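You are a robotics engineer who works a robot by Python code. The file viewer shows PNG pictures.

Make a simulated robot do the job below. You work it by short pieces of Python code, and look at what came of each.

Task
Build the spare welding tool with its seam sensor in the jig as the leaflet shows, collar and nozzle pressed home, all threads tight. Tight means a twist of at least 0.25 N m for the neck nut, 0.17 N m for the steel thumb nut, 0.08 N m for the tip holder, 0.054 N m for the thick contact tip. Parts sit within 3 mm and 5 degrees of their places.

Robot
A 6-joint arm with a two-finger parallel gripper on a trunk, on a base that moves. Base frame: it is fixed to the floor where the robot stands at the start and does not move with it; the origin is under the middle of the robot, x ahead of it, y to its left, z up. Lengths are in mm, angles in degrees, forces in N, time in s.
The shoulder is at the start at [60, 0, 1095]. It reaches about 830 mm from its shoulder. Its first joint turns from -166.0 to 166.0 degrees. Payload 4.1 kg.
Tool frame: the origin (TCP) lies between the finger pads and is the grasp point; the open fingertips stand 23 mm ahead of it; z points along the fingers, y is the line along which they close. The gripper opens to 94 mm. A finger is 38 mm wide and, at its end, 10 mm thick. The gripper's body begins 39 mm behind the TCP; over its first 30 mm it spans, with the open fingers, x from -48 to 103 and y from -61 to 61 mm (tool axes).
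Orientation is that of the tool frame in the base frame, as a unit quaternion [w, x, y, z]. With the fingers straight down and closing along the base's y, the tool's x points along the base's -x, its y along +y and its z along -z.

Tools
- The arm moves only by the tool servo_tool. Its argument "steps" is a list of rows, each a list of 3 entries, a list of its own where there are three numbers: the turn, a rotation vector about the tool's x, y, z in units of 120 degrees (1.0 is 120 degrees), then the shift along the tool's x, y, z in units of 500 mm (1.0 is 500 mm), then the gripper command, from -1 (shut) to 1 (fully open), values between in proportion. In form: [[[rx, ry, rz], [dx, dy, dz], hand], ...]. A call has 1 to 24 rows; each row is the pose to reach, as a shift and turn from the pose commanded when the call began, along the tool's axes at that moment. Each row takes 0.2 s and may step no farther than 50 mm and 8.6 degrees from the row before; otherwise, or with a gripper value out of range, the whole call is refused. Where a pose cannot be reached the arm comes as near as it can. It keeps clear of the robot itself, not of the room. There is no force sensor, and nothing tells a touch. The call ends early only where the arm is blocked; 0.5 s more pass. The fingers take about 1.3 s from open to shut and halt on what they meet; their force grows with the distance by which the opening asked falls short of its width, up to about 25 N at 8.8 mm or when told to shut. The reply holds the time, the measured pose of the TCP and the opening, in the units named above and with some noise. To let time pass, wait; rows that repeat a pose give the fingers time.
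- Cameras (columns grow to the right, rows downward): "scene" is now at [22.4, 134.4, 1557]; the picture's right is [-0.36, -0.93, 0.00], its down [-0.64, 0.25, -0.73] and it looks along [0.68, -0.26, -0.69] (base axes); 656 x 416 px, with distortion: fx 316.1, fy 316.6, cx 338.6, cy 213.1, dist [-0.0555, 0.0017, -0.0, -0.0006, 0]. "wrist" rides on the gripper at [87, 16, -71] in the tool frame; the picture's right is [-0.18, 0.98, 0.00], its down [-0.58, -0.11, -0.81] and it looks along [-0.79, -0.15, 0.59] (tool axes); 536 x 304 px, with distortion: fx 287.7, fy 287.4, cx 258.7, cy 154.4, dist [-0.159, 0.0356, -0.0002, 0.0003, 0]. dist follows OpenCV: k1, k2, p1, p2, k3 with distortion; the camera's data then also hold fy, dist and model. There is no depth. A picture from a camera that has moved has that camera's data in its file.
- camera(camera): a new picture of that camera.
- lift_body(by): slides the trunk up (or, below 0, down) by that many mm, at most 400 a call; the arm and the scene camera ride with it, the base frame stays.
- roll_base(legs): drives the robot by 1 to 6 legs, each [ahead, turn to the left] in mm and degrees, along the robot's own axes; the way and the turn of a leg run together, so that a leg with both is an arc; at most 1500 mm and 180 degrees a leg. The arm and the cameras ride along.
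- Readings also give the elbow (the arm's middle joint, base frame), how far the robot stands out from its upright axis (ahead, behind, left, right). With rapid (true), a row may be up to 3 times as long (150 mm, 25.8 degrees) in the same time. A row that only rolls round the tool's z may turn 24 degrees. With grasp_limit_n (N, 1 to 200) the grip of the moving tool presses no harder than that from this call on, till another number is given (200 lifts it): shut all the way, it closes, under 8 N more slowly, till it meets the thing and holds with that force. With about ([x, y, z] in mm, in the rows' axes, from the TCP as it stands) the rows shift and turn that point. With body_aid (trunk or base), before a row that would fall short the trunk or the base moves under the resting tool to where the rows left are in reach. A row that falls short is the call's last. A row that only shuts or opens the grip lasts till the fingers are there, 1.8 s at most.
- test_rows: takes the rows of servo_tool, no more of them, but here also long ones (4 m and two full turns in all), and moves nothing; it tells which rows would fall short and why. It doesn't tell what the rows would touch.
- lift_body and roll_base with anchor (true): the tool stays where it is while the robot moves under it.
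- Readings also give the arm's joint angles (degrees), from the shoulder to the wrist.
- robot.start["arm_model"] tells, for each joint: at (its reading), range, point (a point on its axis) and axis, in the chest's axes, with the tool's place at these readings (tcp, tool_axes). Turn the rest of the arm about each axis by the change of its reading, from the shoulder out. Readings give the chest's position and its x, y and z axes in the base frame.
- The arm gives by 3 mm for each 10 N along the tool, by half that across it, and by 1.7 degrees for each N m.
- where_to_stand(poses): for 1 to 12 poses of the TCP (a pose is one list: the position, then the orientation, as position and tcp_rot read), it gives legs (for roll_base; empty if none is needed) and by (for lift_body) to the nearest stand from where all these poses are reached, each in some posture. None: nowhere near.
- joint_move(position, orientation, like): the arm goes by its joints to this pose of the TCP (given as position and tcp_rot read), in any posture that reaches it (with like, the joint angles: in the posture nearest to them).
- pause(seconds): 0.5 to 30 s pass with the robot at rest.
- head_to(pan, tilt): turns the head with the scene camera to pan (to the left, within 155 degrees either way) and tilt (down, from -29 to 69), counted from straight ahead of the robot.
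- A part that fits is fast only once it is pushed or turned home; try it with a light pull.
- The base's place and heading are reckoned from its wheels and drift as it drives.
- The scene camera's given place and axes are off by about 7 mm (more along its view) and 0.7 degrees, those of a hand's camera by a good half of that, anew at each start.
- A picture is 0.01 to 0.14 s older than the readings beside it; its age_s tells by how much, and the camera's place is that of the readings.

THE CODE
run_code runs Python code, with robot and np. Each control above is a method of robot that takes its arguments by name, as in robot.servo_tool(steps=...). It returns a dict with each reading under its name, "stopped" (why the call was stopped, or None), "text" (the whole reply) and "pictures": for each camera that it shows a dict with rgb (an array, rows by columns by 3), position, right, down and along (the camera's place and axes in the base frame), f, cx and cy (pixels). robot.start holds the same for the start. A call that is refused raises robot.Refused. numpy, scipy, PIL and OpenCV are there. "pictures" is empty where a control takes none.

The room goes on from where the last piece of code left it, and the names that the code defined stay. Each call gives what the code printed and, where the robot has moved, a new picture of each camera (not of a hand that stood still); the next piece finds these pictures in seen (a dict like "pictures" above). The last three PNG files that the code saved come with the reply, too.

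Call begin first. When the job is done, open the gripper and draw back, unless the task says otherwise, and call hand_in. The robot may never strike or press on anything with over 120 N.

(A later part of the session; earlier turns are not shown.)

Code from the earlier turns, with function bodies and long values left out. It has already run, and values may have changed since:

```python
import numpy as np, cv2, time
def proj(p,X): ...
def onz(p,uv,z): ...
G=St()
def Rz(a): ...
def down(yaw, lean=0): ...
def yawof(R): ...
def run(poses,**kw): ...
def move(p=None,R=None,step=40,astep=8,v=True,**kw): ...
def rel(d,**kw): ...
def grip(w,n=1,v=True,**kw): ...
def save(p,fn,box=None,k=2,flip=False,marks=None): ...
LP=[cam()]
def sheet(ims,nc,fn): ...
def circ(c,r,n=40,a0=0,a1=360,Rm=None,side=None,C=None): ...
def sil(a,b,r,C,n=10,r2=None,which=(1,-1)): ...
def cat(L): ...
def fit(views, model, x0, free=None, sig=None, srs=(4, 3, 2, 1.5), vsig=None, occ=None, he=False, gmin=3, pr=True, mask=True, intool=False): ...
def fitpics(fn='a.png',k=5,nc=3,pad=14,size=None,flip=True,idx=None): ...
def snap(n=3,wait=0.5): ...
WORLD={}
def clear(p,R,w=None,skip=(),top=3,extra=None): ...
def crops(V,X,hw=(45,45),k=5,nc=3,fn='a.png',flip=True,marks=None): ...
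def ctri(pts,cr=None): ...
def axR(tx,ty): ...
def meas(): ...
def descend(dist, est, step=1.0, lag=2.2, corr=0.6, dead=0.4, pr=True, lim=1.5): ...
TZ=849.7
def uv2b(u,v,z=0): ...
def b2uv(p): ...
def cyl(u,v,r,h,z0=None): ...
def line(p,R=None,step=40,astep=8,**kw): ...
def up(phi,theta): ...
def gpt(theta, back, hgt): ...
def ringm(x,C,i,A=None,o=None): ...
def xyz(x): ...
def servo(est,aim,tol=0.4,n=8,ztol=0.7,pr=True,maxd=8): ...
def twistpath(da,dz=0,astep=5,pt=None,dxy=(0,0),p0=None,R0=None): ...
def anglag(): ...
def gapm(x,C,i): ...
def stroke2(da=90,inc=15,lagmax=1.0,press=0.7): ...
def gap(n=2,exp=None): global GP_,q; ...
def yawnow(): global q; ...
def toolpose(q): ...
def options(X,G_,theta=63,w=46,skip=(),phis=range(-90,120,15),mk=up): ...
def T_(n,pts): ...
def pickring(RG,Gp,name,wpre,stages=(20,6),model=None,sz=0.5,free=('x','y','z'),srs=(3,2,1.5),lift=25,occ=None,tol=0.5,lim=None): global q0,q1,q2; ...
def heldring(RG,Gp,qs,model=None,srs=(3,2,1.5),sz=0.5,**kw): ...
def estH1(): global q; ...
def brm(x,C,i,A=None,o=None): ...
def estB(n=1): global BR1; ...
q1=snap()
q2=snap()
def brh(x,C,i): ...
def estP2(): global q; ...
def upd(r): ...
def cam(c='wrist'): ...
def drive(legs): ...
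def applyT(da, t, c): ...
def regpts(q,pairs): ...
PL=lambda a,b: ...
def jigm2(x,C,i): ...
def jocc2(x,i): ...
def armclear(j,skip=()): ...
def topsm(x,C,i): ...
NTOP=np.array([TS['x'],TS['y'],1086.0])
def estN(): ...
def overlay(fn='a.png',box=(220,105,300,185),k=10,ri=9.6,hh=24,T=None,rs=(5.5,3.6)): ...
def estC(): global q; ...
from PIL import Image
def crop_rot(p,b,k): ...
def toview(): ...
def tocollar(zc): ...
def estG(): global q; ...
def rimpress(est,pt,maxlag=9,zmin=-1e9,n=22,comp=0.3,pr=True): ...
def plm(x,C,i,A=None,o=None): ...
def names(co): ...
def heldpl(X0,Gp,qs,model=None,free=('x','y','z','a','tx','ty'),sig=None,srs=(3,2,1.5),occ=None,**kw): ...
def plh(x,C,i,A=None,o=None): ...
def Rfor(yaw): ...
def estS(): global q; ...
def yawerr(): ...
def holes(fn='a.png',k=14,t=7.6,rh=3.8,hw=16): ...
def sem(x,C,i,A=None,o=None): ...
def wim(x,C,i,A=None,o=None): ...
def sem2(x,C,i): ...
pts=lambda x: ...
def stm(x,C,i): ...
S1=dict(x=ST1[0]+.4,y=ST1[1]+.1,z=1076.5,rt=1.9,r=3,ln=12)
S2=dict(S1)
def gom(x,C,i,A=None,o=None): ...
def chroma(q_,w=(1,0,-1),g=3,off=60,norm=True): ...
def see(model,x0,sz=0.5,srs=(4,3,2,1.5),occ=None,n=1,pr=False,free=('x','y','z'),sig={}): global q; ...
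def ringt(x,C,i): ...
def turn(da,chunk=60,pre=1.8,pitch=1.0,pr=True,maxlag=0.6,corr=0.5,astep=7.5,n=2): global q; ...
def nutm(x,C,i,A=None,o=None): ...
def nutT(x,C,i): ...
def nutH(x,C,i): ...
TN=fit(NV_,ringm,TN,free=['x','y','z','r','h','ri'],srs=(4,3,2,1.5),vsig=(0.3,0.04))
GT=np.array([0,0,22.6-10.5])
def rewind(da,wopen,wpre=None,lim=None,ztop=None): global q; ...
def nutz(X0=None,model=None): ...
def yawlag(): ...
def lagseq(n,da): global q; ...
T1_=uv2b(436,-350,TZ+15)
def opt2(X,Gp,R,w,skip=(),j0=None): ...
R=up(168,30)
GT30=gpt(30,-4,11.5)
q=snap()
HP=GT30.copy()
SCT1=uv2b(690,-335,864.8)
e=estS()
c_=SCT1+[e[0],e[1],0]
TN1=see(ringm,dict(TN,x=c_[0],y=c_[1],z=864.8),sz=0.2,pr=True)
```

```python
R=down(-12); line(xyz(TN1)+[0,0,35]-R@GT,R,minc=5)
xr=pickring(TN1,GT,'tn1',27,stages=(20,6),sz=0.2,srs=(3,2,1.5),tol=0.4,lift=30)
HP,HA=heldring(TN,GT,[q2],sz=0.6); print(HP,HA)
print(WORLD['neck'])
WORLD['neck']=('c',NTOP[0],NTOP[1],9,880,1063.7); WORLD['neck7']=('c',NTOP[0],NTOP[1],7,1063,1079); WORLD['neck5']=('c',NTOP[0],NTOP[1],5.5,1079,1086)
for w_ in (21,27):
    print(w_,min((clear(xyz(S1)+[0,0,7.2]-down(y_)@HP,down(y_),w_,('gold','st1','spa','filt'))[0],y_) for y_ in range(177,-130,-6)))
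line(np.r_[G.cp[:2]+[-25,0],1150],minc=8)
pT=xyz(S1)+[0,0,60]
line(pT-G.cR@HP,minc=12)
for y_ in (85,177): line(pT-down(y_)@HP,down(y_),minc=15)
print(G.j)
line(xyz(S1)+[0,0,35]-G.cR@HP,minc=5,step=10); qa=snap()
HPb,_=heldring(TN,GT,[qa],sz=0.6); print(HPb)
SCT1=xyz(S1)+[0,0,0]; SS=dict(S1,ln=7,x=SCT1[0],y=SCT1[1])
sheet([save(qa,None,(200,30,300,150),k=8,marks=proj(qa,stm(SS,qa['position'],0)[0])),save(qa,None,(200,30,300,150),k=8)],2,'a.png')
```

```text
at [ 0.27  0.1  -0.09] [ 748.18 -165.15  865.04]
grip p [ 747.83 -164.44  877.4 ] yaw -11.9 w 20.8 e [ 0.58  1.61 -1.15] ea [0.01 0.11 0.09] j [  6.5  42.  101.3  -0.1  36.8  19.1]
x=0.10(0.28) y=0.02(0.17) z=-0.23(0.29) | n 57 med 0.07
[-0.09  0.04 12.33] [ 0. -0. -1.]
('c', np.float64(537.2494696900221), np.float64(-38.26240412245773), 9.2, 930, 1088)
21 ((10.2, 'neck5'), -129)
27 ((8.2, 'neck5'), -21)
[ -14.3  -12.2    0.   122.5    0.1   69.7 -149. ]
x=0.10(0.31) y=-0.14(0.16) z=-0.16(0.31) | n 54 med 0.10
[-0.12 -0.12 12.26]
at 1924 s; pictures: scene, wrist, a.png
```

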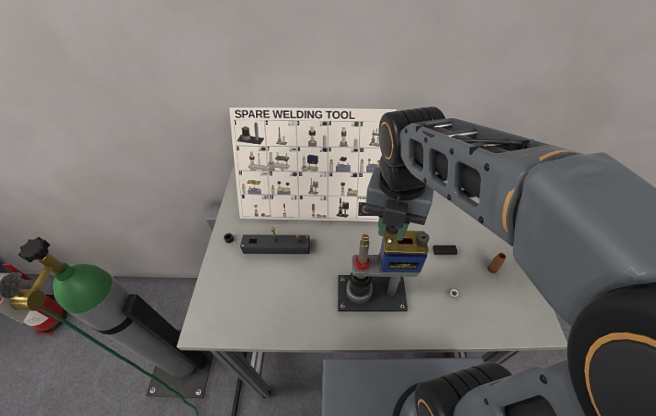

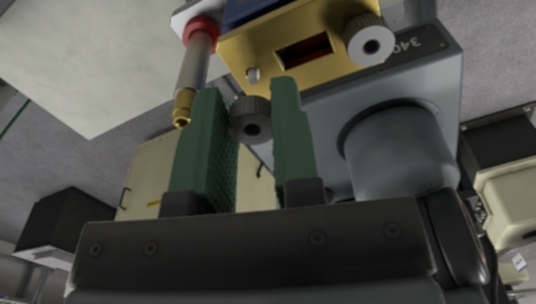

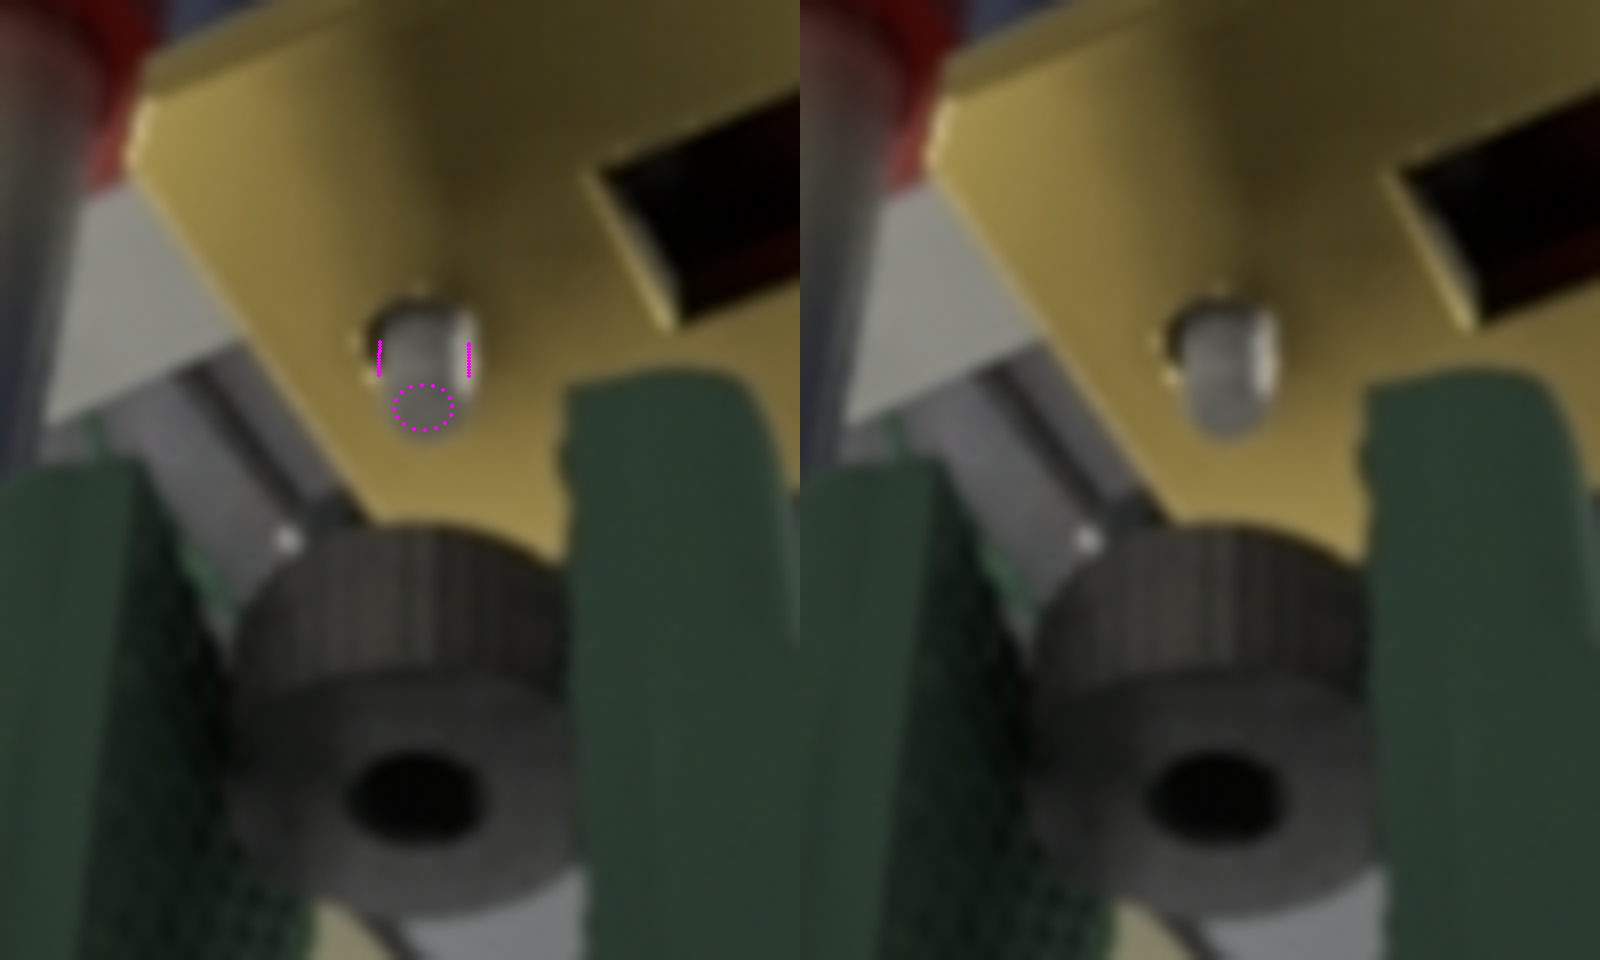

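```python
pp=proj(qa,SCT1[None])[0]; dS=onz(qa,pp+[.5,1.0],SCT1[2])-SCT1; print(dS); SCT1=SCT1+dS; HP=(HP+HPb)/2
def turn(da,chunk=60,pre=1.3,pitch=1.0,pr=True,corr=0.5,astep=7.5,n=2,zmin=-1e9):
    global q
    nch=int(np.ceil(abs(da)/chunk)); e=estS(); G.ws=[G.w]
    for k in range(nch):
        cz=(G.cp+G.cR@HP-SCT1); dz=max(zmin,e[2]-pre-pitch*abs(da)/nch/360)-cz[2]; dz=np.clip(dz,-1.5,1.5)
        cxy=-e[:2]*corr*(np.abs(e[:2])>0.5); cxy=np.clip(cz[:2]+cxy,-1.5,1.5)-cz[:2]
        run(twistpath(da/nch,dz,astep=astep,dxy=cxy)); l0=yawlag(); q=snap(n,wait=0); e=q['P']+q['Rt']@HP-SCT1; al=anglag(); G.ws.append(G.w)
        if pr: print('  yaw %.0f'%yawof(G.cR),e,'cmd',G.cp+G.cR@HP-SCT1,'lag %.2f %.2f'%(l0,al[2]),'w',G.w)
    return e
e=estS(); rel([-e[0],-e[1],22-e[2]],step=6,v=False); servo(estS,[0,0,17.2],tol=0.4,maxd=8,pr=False,n=5)
ok=descend(11,estS,step=1.0,lag=2.0); print(anglag())
if estS()[2]<13: e=turn(-300,pre=1.5,zmin=6.5); print('nut',nutz())
sheet([save(q,None,(200,50,310,160),k=8)],1,'a.png')
```

```text
[-0.71 -0.08  0.  ]
  e [ 0.26  0.33 17.73] lag 1.00 cmd [ 0.  0. -1.] w 20.7
  e [ 0.    0.44 16.47] lag 0.74 cmd [ 0.  0. -2.] w 20.7
  e [ 0.26 -0.01 15.77] lag 1.04 cmd [ 0.   -0.26 -3.  ] w 20.7
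  e [ 0.1  -0.38 14.17] lag 0.43 cmd [ 0.   -0.26 -4.  ] w 20.7
  e [ 0.11 -0.38 14.17] lag 1.43 cmd [ 0.   -0.26 -5.  ] w 20.7
  e [ 0.4   0.07 12.84] lag 1.11 cmd [ 0.   -0.26 -6.  ] w 20.7
  e [ 0.22  0.24 11.85] lag 1.12 cmd [ 0.   -0.26 -7.  ] w 20.7
  e [ 0.43  0.17 10.9 ] lag 1.17 cmd [ 0.   -0.26 -8.  ] w 20.7
  e [ 0.06  0.41 10.53] lag 1.79 cmd [-0.26 -0.26 -9.  ] w 20.7
  e [-0.03  0.62 10.62] lag 2.89 cmd [ -0.26  -0.51 -10.  ] w 20.7
  lagging: stop
[-0.   -0.02 -0.17]
  yaw 117 [-0.82  0.6  10.32] cmd [-0.97 -0.67  8.95] lag 0.07 0.05 w 20.7
  yaw 57 [ 0.24  0.54 10.41] cmd [-0.56 -0.97  8.65] lag 0.23 0.32 w 20.7
  yaw -3 [ 1.04 -0.21 10.16] cmd [-0.56 -1.25  8.75] lag 0.17 0.20 w 20.7
  yaw -63 [ 0.72 -0.22  9.62] cmd [-1.08 -1.25  8.49] lag 0.17 0.05 w 20.7
  yaw -123 [ 0.23 -0.19  9.39] cmd [-1.44 -1.25  7.96] lag -0.28 -0.18 w 20.7
nut [ 0.32 -0.07  9.75]
at 1951 s; pictures: scene, wrist, a.png
```

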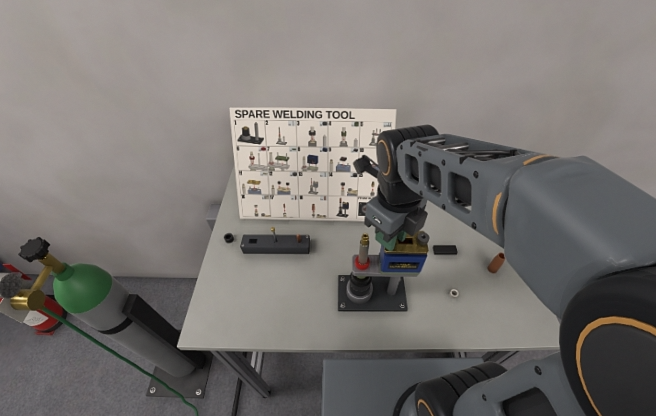

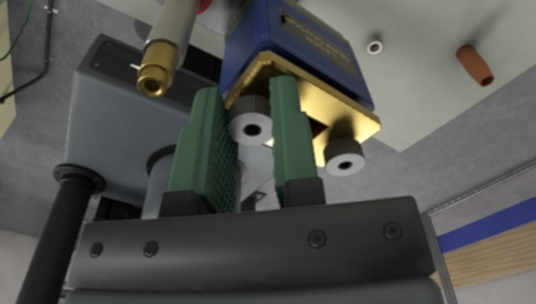

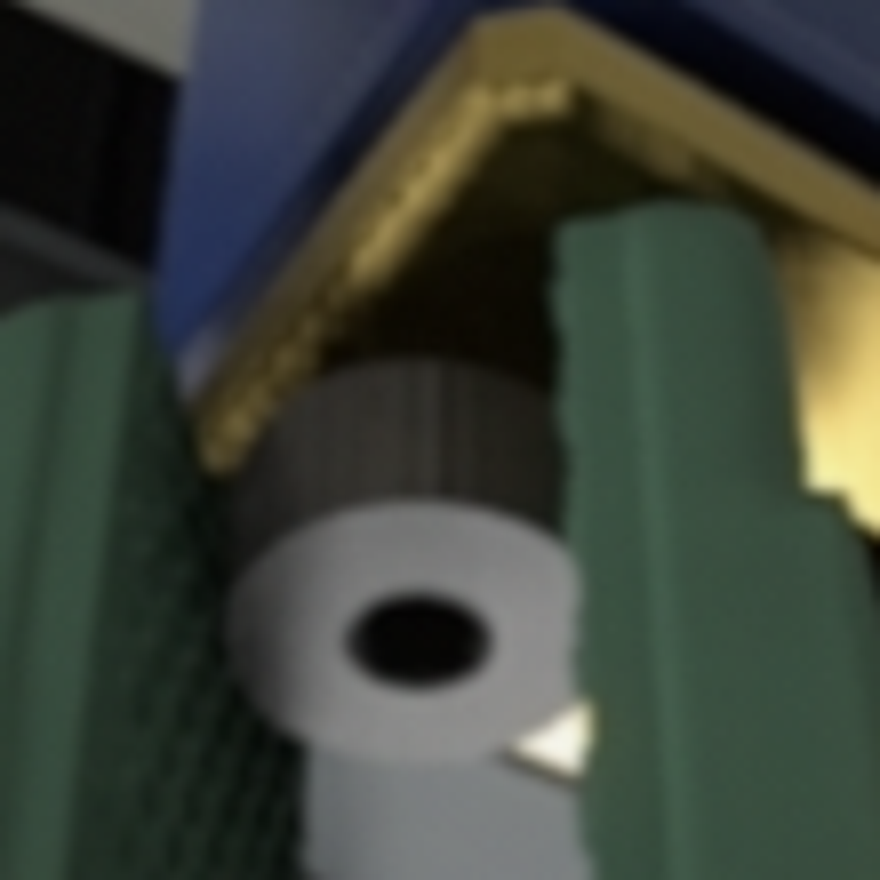

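```python
for k in range(5):
    rewind(300,28,ztop=max(7.4,nutz()[2])); print('nut',nutz())
    rel([0,0,-1.0],v=False); e=turn(-300,pre=1.2,zmin=6.6); print('nut',nutz())
    if np.sum(np.abs(np.diff(G.ws))>0.05)>=3: print('slipping'); break
sheet([save(q,None,(200,50,380,200),k=6)],1,'a.png')
```

```text
regripped [-0.41  0.11  9.89] w 20.7 j7 -148.9
nut [-0.11  0.12 10.29]
  yaw 117 [-0.05  0.12  9.67] cmd [-0.97 -0.79  8.51] lag -0.08 -0.05 w 20.7
  yaw 57 [0.12 0.56 9.78] cmd [-0.97 -0.79  8.31] lag -0.28 -0.14 w 20.7
  yaw -3 [ 0.34 -0.07  9.87] cmd [-0.97 -1.07  8.41] lag 0.28 0.20 w 20.7
  yaw -63 [0.46 0.61 8.86] cmd [-0.97 -1.07  8.5 ] lag -0.18 -0.19 w 20.8
  yaw -123 [ 0.16 -0.53  8.58] cmd [-0.97 -1.38  7.49] lag -0.02 0.08 w 20.8
nut [ 0.36 -0.18  9.33]
regripped [-0.67  0.12  8.64] w 20.7 j7 -149.0
nut [0.01 0.12 9.06]
  yaw 117 [-0.22  0.2   8.78] cmd [-0.61 -0.65  7.82] lag 0.07 0.06 w 20.7
  yaw 57 [0.55 0.69 8.7 ] cmd [-0.61 -0.65  7.42] lag -0.18 -0.15 w 20.7
  yaw -3 [0.4  1.13 8.01] cmd [-0.88 -1.    7.33] lag 0.17 0.23 w 20.7
  yaw -63 [ 0.3  -0.77  7.77] cmd [-0.88 -1.5   6.65] lag 0.17 0.14 w 20.7
  yaw -123 [-0.17 -0.63  7.81] cmd [-0.88 -1.11  6.6 ] lag -0.28 -0.25 w 20.6
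nut [ 0.16 -0.09  8.59]
regripped [-0.14 -0.32  8.18] w 20.8 j7 -148.9
nut [-0.01 -0.17  8.23]
  yaw 117 [0.15 0.28 8.12] cmd [-0.97 -1.16  7.18] lag -0.08 -0.09 w 20.8
  yaw 57 [0.55 0.42 8.16] cmd [-0.97 -1.16  6.75] lag 0.08 0.11 w 20.8
  yaw -3 [-0.42  0.51  7.64] cmd [-1.25 -1.16  6.79] lag 0.40 0.31 w 20.8
  yaw -63 [ 0.41 -0.48  7.63] cmd [-1.25 -1.41  6.6 ] lag 0.17 0.17 w 20.8
  yaw -123 [ 0.63 -0.84  7.14] cmd [-1.25 -1.41  6.6 ] lag -0.18 -0.18 w 20.8
nut [ 0.57 -0.4   7.47]
regripped [-0.31 -0.27  7.84] w 20.5 j7 -148.9
nut [ 0.03 -0.15  7.94]
  yaw 117 [-0.67 -0.32  7.69] cmd [-1.02 -1.5   7.09] lag -0.18 -0.06 w 20.5
  yaw 57 [-0.43 -0.3   7.22] cmd [-0.69 -1.5   6.6 ] lag 0.13 0.06 w 20.5
  yaw -3 [0.84 0.23 6.89] cmd [-0.69 -1.5   6.6 ] lag -0.18 -0.08 w 20.5
  yaw -63 [0.36 0.12 6.67] cmd [-1.11 -1.5   6.6 ] lag -0.08 -0.01 w 20.5
  yaw -123 [ 0.46 -0.59  6.59] cmd [-1.11 -1.5   6.6 ] lag 0.08 -0.05 w 20.5
nut [ 0.42 -0.34  6.66]
regripped [0.11 0.45 6.7 ] w 20.7 j7 -148.6
nut [0.13 0.46 6.94]
  yaw 117 [-0.42  0.79  6.72] cmd [-0.48 -0.16  6.6 ] lag 0.68 0.70 w 20.7
  yaw 57 [-0.17  1.21  5.68] cmd [-0.48 -0.55  6.6 ] lag 0.23 0.27 w 21.1
  yaw -3 [-0.01  0.28  5.72] cmd [-0.48 -1.16  6.6 ] lag 0.17 0.21 w 20.9
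  yaw -63 [ 0.36 -0.36  6.47] cmd [-0.48 -1.16  6.6 ] lag 0.17 0.21 w 21.0
  yaw -123 [ 0.13 -0.89  6.25] cmd [-0.48 -1.16  6.6 ] lag 0.13 0.18 w 21.0
nut [ 0.42 -0.33  7.05]
slipping
at 2061 s; pictures: scene, wrist, a.png
```

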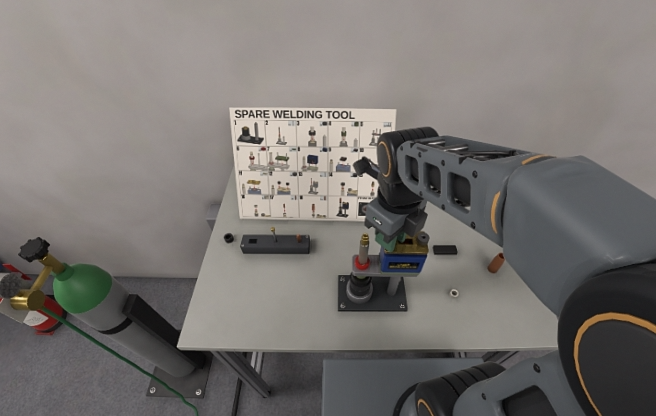

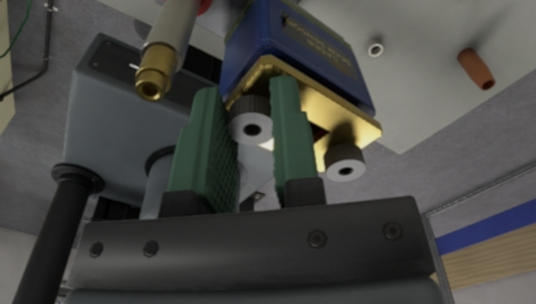

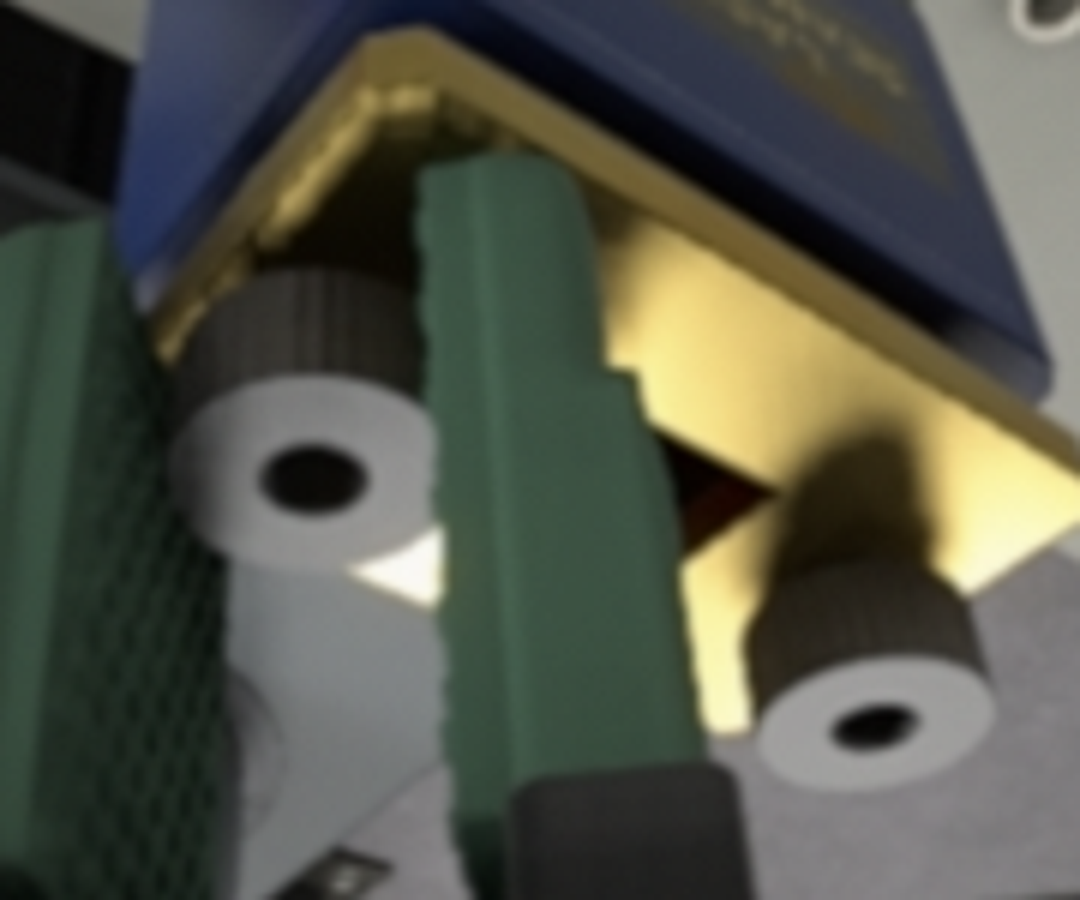

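```python
rewind(90,28,ztop=7.2); B_=lagseq(14,-2.2); print(B_.T,B_.mean(0)); NA=SCT1.copy()
grip(30,v=False); line(G.cp+[0,0,25],minc=-5,step=8,skip=('gold','st1','tn1')); WORLD.pop('tn1',None)
WORLD['nuta']=('c',NA[0],NA[1],11,1069,1084)
SCT1=xyz(S2)+[-0.27,-0.39,0]
line(SCT1+[0,0,32]-G.cR@HP,minc=3,step=15); servo(estS,[0,0,30],tol=0.8,ztol=2,pr=False)
rel([0,0,-20],step=5,v=False); servo(estS,[0,0,7.2],tol=0.5,pr=False,n=4); print('nut',nutz())
grip(0,v=False); B_=lagseq(14,-2.2); print(B_.T,B_.mean(0))
grip(30,v=False); line(G.cp+[0,0,25],minc=-5,step=8,skip=('gold','st2','nutb')); line(np.r_[G.cp[:2],1150],minc=3)
```

```text
regripped [0.07 0.27 7.09] w 21.2 j7 61.2
[[ 0.44  0.36  0.09 -0.03  0.21  0.3  -0.01  0.45  0.24  0.34  0.33  0.23  0.37  0.46]
 [ 0.45  0.3   0.1   0.07  0.25  0.41 -0.    0.42  0.28  0.36  0.33  0.28  0.36  0.45]
 [21.3  21.3  20.9  20.9  20.9  20.8  20.7  20.7  20.7  20.7  20.7  20.7  20.8  20.8 ]] [ 0.27  0.29 20.85]
nut [-0.35  0.37  6.19]
[[ 0.34  0.38  0.2  -0.15  0.17  0.33  0.58  0.58  0.51  0.52  0.2   0.46  0.23  0.32]
 [ 0.42  0.36  0.16 -0.09  0.16  0.29  0.49  0.56  0.49  0.52  0.41  0.44  0.36  0.34]
 [20.8  20.8  20.8  20.6  20.5  20.5  20.5  20.5  20.5  20.6  20.7  20.8  20.9  20.9 ]] [ 0.33  0.35 20.67]
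at 2098 s; pictures: scene, wrist
```

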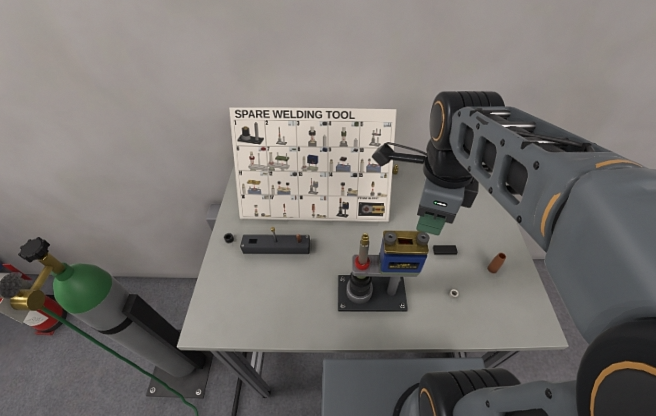

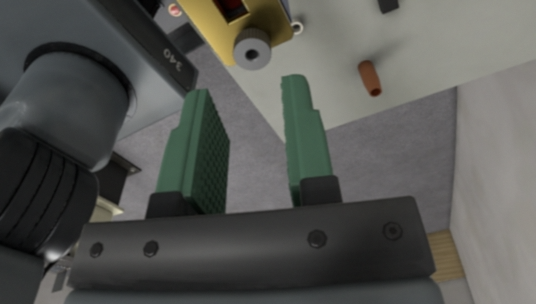

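```python
a_=crop_rot(LP[5],(150,88,375,190),7); b_=crop_rot(LP[4],(178,88,365,190),7); c_=crop_rot(LP[5],(255,3,536,100),6)
im=Image.new('RGB',(1700,a_.height+c_.height)); im.paste(a_,(0,0)); im.paste(c_,(0,a_.height)); im.save('b.png'); b_.save('c.png')
LI0=uv2b(644.4,48.2,935)
line(uv2b(600,-50,1150),down(10),minc=15); print(G.j)
R=down(30); line(LI0+[0,0,50],R,minc=12); LV=[snap()]; print(G.j)
R=down(30,25); line(LI0+[0,0,10]+Rz(30)@[-50,0,0],R,minc=12); LV.append(snap()); print(G.j)
crops(LV,LI0-[0,0,25],hw=(55,80),k=6,nc=2)
```

```text
[-31.8  13.7   0.   93.    0.1  73.3  35.4]
[-38.3  40.4   0.   81.7   0.1  57.6  21.8]
Traceback (most recent call last):
  File "code204", line 6, in <module>
    R=down(30,25); line(LI0+[0,0,10]+Rz(30)@[-50,0,0],R,minc=12); LV.append(snap()); print(G.j)
                   ~~~~^^^^^^^^^^^^^^^^^^^^^^^^^^^^^^^^^^^^^^^^^
Unsafe: ((11.0, 'liner', 4), (106.9, 'neck5/arm'), array([-44.7 ,  29.23, 113.19, -37.82,  19.02,  62.23]), np.float64(33.8), np.float64(20.6))
at 2103 s; pictures: scene, wrist, b.png, c.png
```

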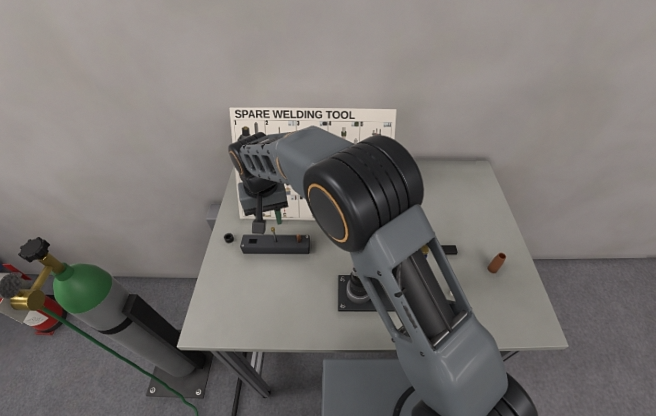

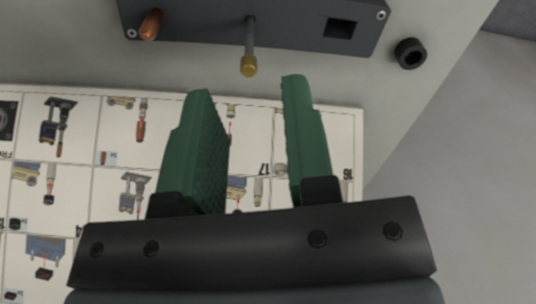

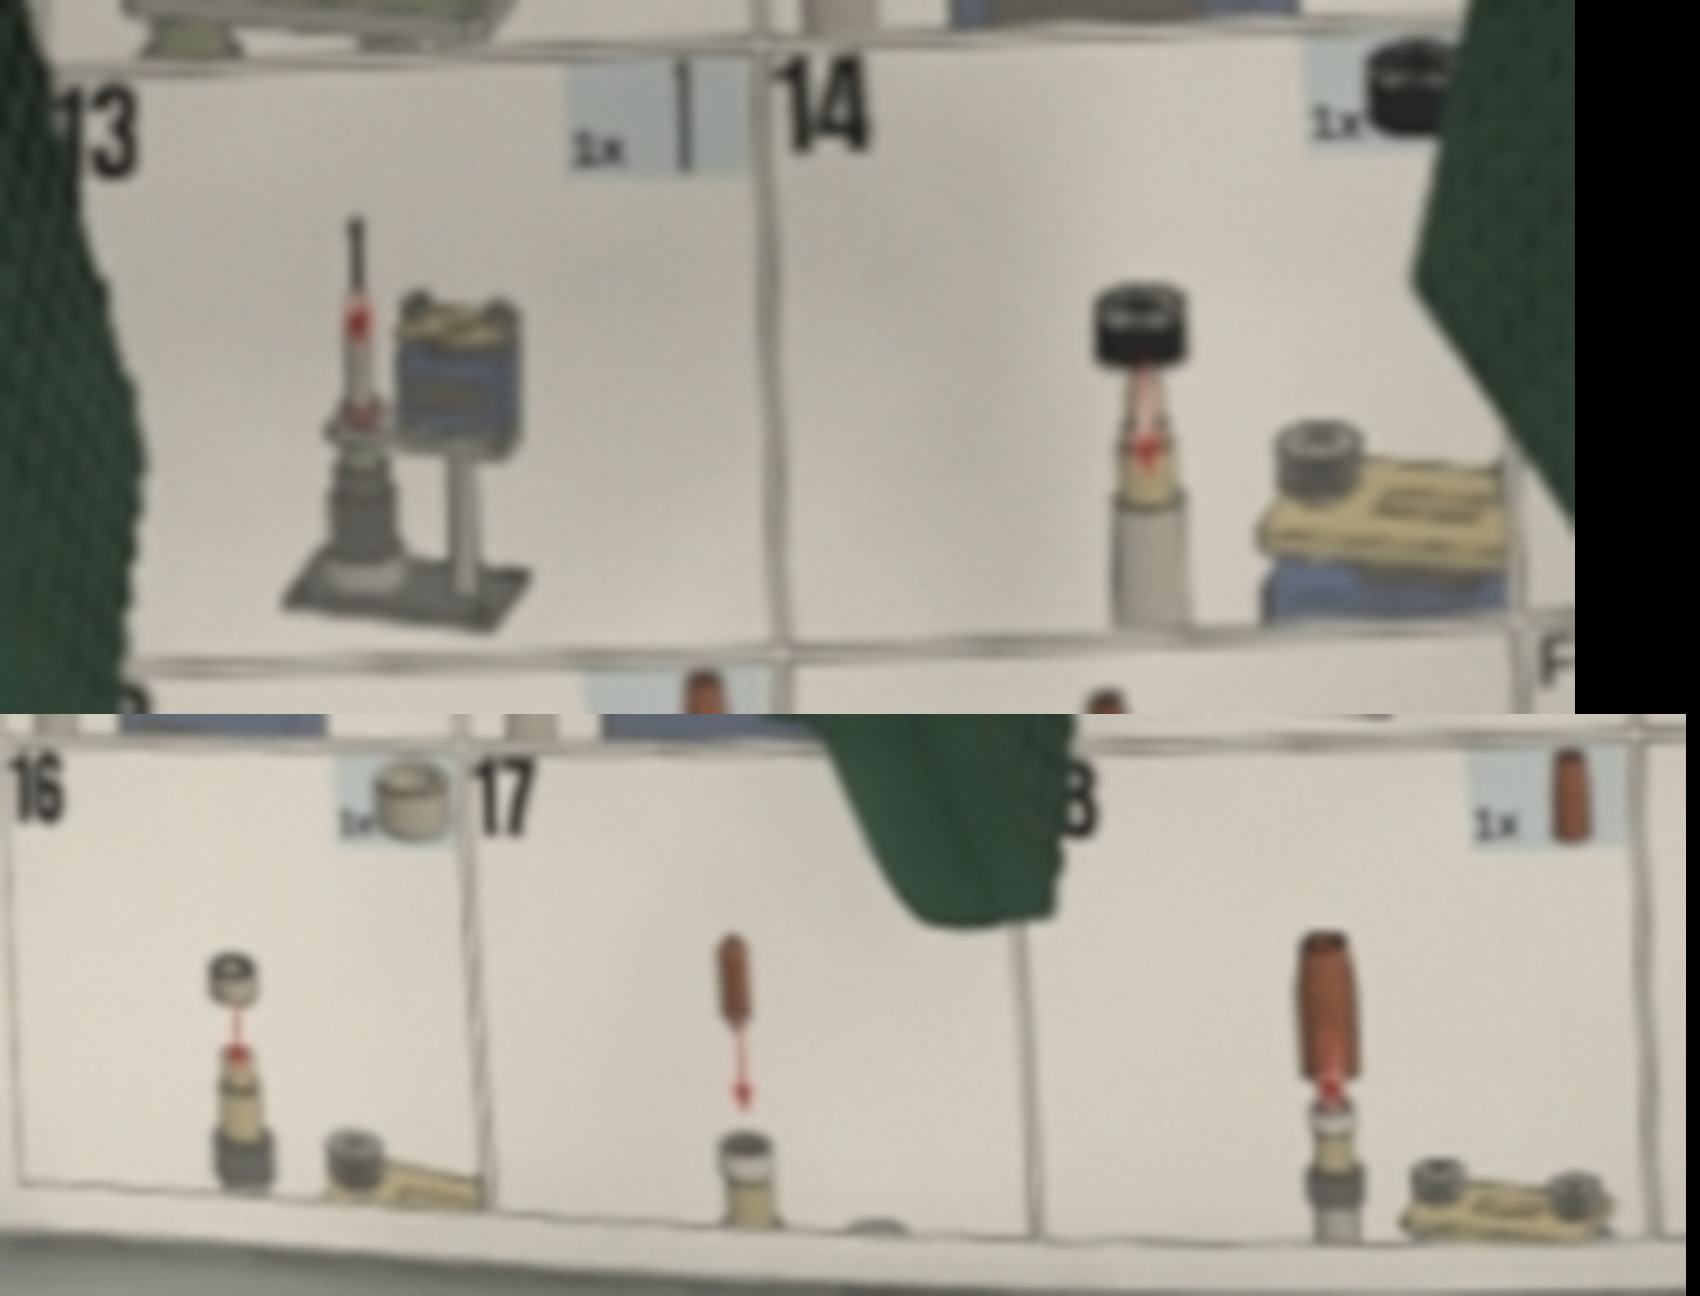

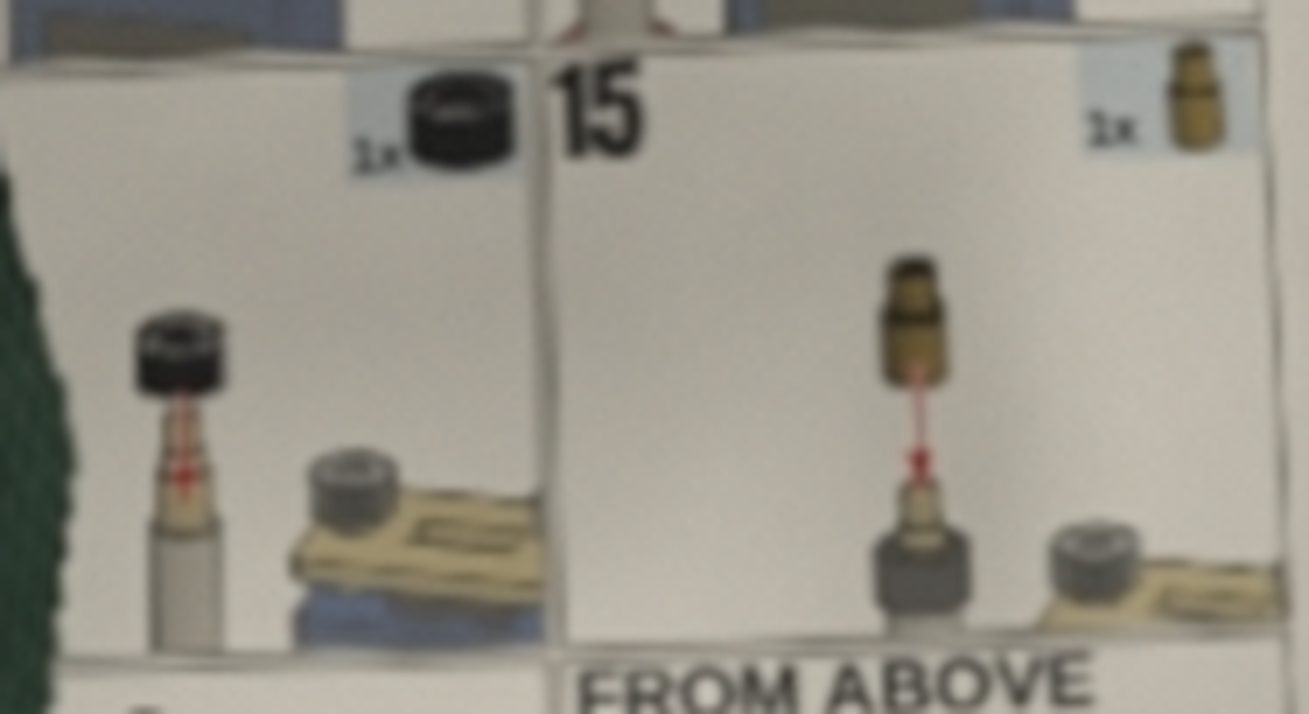

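```python
line(LI0+[0,0,45]+Rz(30)@[-45,0,0],down(30,12),minc=10); LV.append(snap())
line(LI0+[0,0,55],down(30),minc=10); line(LI0+[0,0,45]+Rz(100)@[-10,0,0],down(100),minc=10); LV.append(snap()); print(G.j)
line(LI0+[0,0,55],down(30),minc=10); line(LI0+[0,0,45]+Rz(-50)@[-10,0,0],down(-50),minc=10); LV.append(snap()); print(G.j)
crops(LV,LI0-[0,0,22],hw=(40,65),k=6,nc=4)
```

```text
[-37.4  39.6   0.   83.8   0.2  56.6 -49.1]
[-39.3  41.1   0.   81.4   0.1  57.5 103.1]
at 2113 s; pictures: scene, wrist, a.png
```

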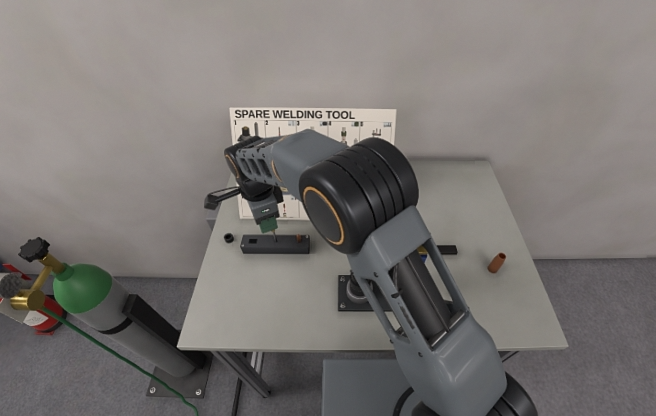

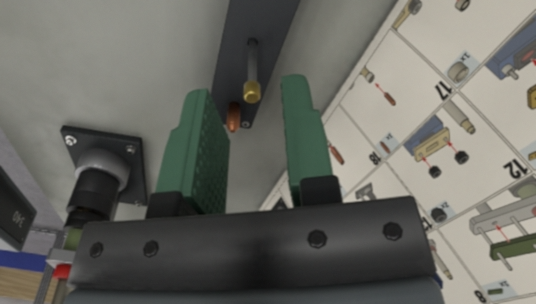

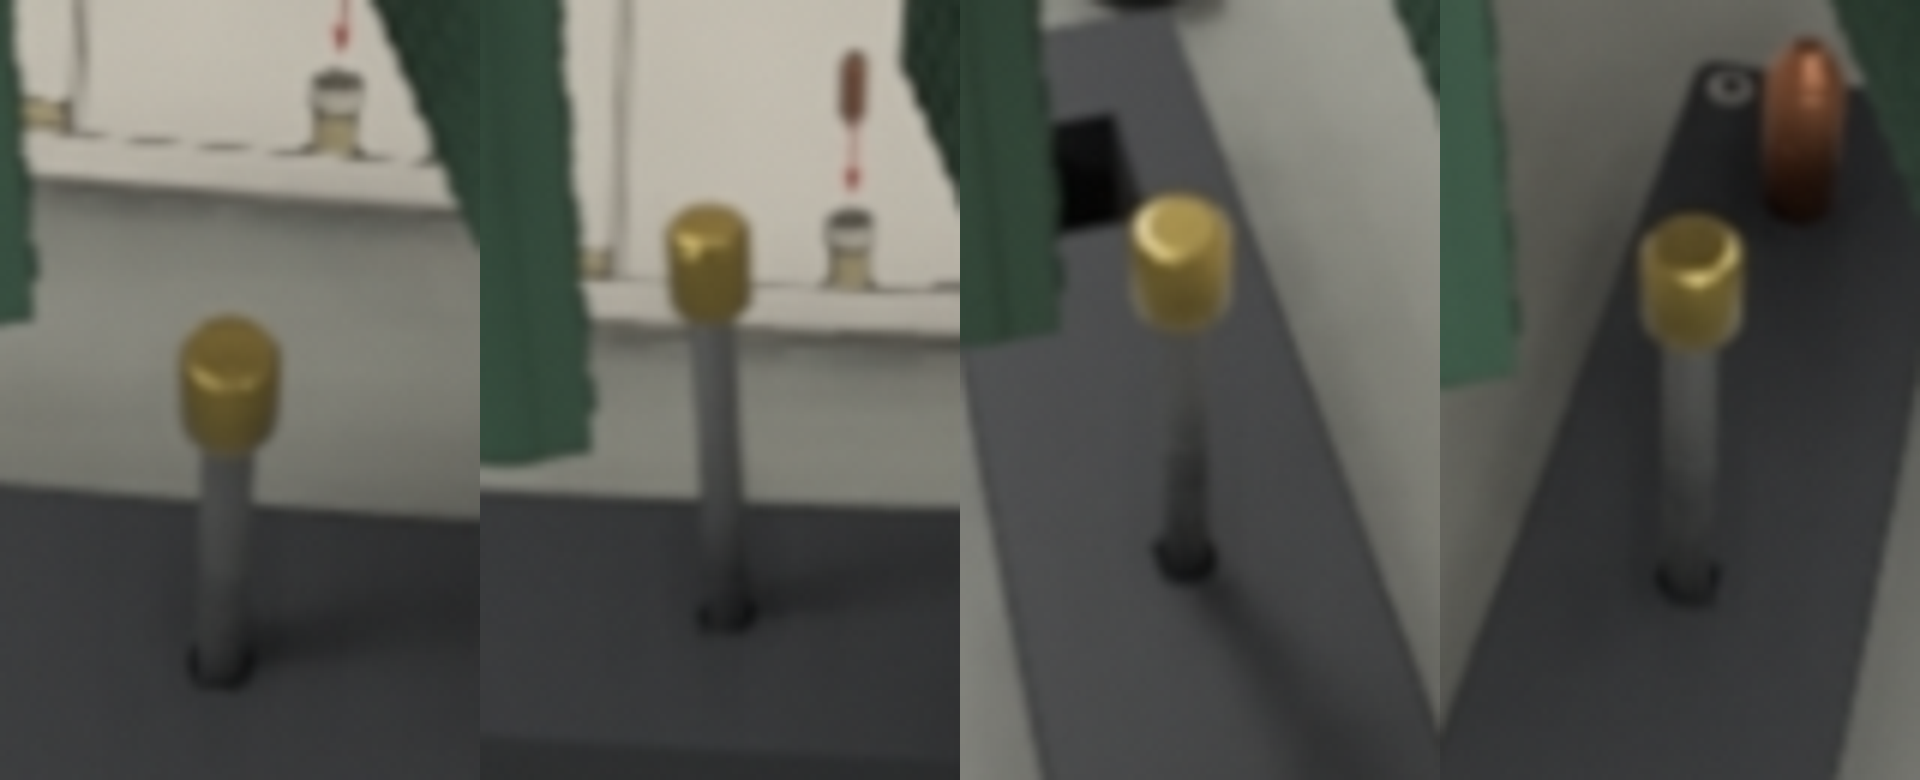

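```python
t_=ctri([(230,353),(709,228),(1181,228),(1692,248)]); print(t_); t_=t_[0]
def lim_(x,C,i,A=None,o=None):
    A=(np.eye(3) if A is None else A)@axR(x['lx'],x['ly']); o=xyz(x) if o is None else o; a=A[:,2]
    L=[circ(o-a*.5,x['r']-.2,20,side=(100,260),C=C,Rm=A),sil(o-a*1.5,o-a*(x['h']-1),x['r'],C,8),sil(o-a*(x['h']+6),o-a*x['ln'],x['rr'],C,24)]
    if x.get('hb',1): L.append(circ(o-a*(x['h']-.5),x['r']-.2,12,side=(-70,70),C=C,Rm=A))
    return cat(L)
LI=dict(x=t_[0],y=t_[1],z=t_[2],r=4,h=8,rr=2.4,ln=45,lx=0,ly=0)
LI=fit(LV,lim_,LI,free=['x','y','z','r','h','rr','lx','ly'],srs=(3,2,1.5),vsig=(0.3,0.04)); fitpics(k=7,nc=4)
```

```text
(array([614.13, 196.81, 934.71]), [0.06, 0.86, 0.8, 0.06])
x=614.26(0.21) y=196.86(0.18) z=935.00(0.26) r=4.44(0.05) h=9.73(0.17) rr=2.48(0.04) lx=0.39(0.19) ly=0.00(0.19) | n 357 med 0.18
view corr [[ 0.06 -0.    0.12 -0.   -0.    0.  ]
 [-0.04  0.43  0.32  0.01 -0.    0.01]
 [-0.02 -0.35 -0.35 -0.01 -0.    0.  ]
 [ 0.   -0.07 -0.09 -0.    0.   -0.  ]]
at 2113 s; pictures: a.png
```

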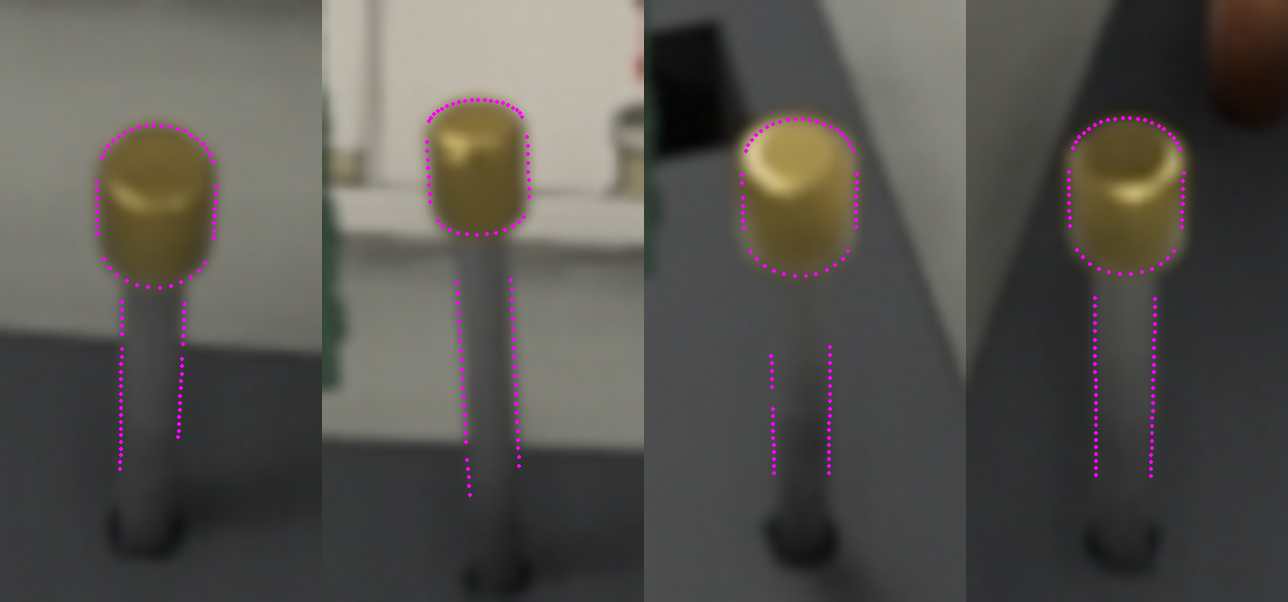

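```python
LI.update(lx=0.2,ly=0); GL=np.array([0,0,14.1]); R=down(-20)
line(LI0+[0,0,55],R,minc=10); grip(24,v=False)
xr=pickring(LI,GL,'liner',15,stages=(22,7),model=lim_,sz=0.3,srs=(3,2,1.5),tol=0.35,lift=0)
q=q1; HP,HA=heldring(LI,GL,[q1],model=lim_,sz=0.3); print(HP,HA); fitpics(k=6,fn='b.png')
SCT1=q1['P']+q1['Rt']@HP; SCT1[:2]=[xr['x'],xr['y']]
descend(-1,estS) if False else None
def ascend(dist,est,step=3,corr=0.6,dead=0.4,lim=1.5,pr=True):
    e=est(); c0=G.cp.copy(); n=int(np.ceil(dist/step))
    for k in range(n):
        c=-e[:2]*corr*(np.abs(e[:2])>dead); t=G.cp+[c[0],c[1],dist/n]; t[:2]=np.clip(t[:2],c0[:2]-lim,c0[:2]+lim); move(t,v=False); e=est()
        if pr: print('  e',e,'w',G.w)
ascend(33,estS); rel([0,0,40],step=10,v=False); qa=snap()
sheet([save(k_,None,(200,0,310,150),k=6) for k_ in (q1,qa)],2,'a.png')
```

```text
at [ 0.97 -0.04 -1.46] [613.91 196.5  934.93]
grip p [614.38 196.95 946.7 ] yaw -19.9 w 7.6 e [ 0.72  2.09 -2.68] ea [ 0.   -0.    0.11] j [-38.4  43.3  83.4   0.1  53.3  71.8]
x=0.81(0.33) y=-0.95(0.23) z=-0.01(0.30) | n 30 med 0.09
[-1.08 -0.62 14.11] [ 0.  0. -1.]
  e [ 1.1  -1.65  4.05] w 7.6
  e [ 0.21 -0.45  6.78] w 7.6
  e [ 0.25 -0.2  10.46] w 7.6
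  e [ 0.19 -0.03 13.99] w 7.6
  e [ 0.38 -0.14 16.54] w 7.6
  e [ 0.21 -0.23 20.04] w 7.6
  e [ 0.41  0.1  23.45] w 7.6
  e [-0.06  0.66 27.35] w 7.6
  e [-0.32  0.75 29.09] w 7.6
  e [-0.16  1.12 31.05] w 7.6
  e [ 0.39 -0.29 34.24] w 7.6
at 2144 s; pictures: scene, wrist, b.png, a.png
```

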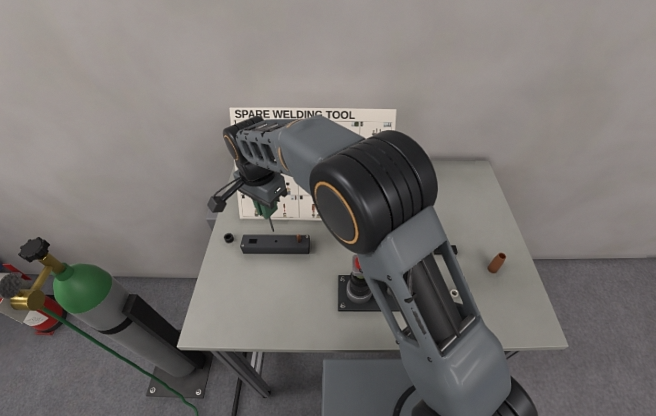

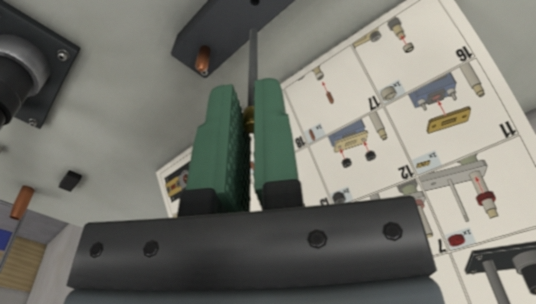

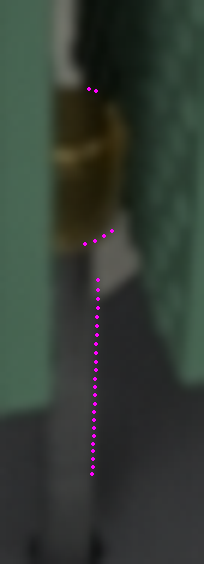

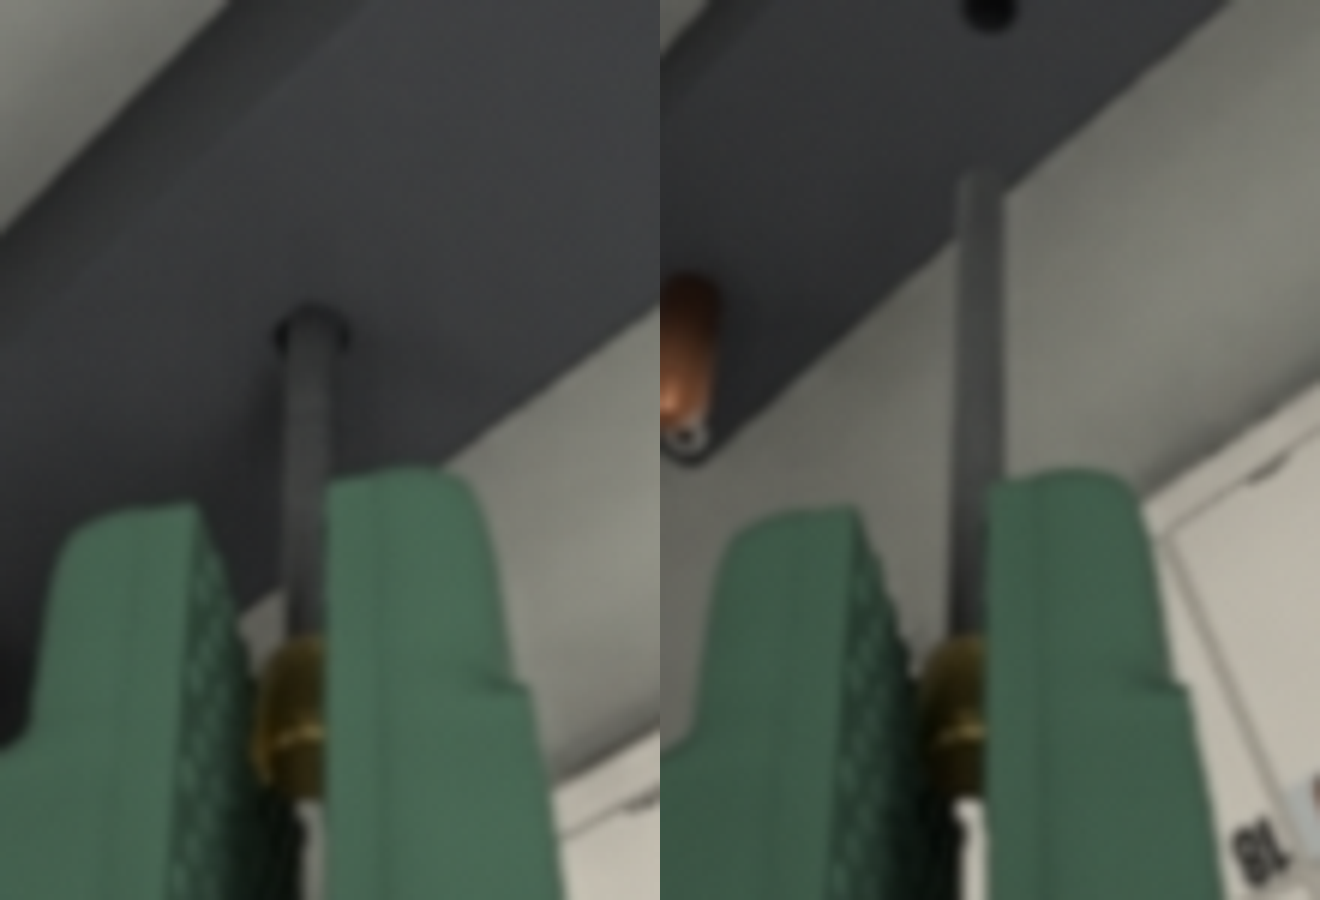

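```python
P0=uv2b(560,20,TZ); R=down(-20)
line(P0+[0,0,160],R,minc=12); line(P0+[0,0,112],R,minc=10,step=12); qa=snap()
pt_=np.array([-1,0,93.]); HP=pt_.copy(); SCT1=P0+R@[-1,0,0]
servo(estS,[0,0,8],tol=2,ztol=1.5,maxd=20,pr=False,n=2)
descend(16,estS,step=1,lag=1.9,dead=5); qb=q; zt=estS()[2]; print('tip z in tool',93+zt)
rel([0,0,25],step=8,v=False); qc=snap()
sheet([save(k_,None,(225,15,285,145),k=7) for k_ in (qa,qb,qc)],3,'a.png')
```

```text
e [-0.11  0.08  7.97] lag 0.07 cmd [ 0.  0. -1.] w 7.6
  e [ 0.61 -0.39  6.91] lag 0.01 cmd [ 0.  0. -2.] w 7.6
  e [-0.33  0.04  5.66] lag -0.24 cmd [ 0.  0. -3.] w 7.6
  e [-0.33  0.03  5.7 ] lag 0.80 cmd [ 0.  0. -4.] w 7.6
  e [-0.19  0.01  5.01] lag 1.12 cmd [ 0.  0. -5.] w 7.6
  e [-0.68 -0.17  4.95] lag 2.06 cmd [ 0.  0. -6.] w 7.6
  lagging: stop
tip z in tool 97.95079867261074
at 2156 s; pictures: scene, wrist, a.png
```

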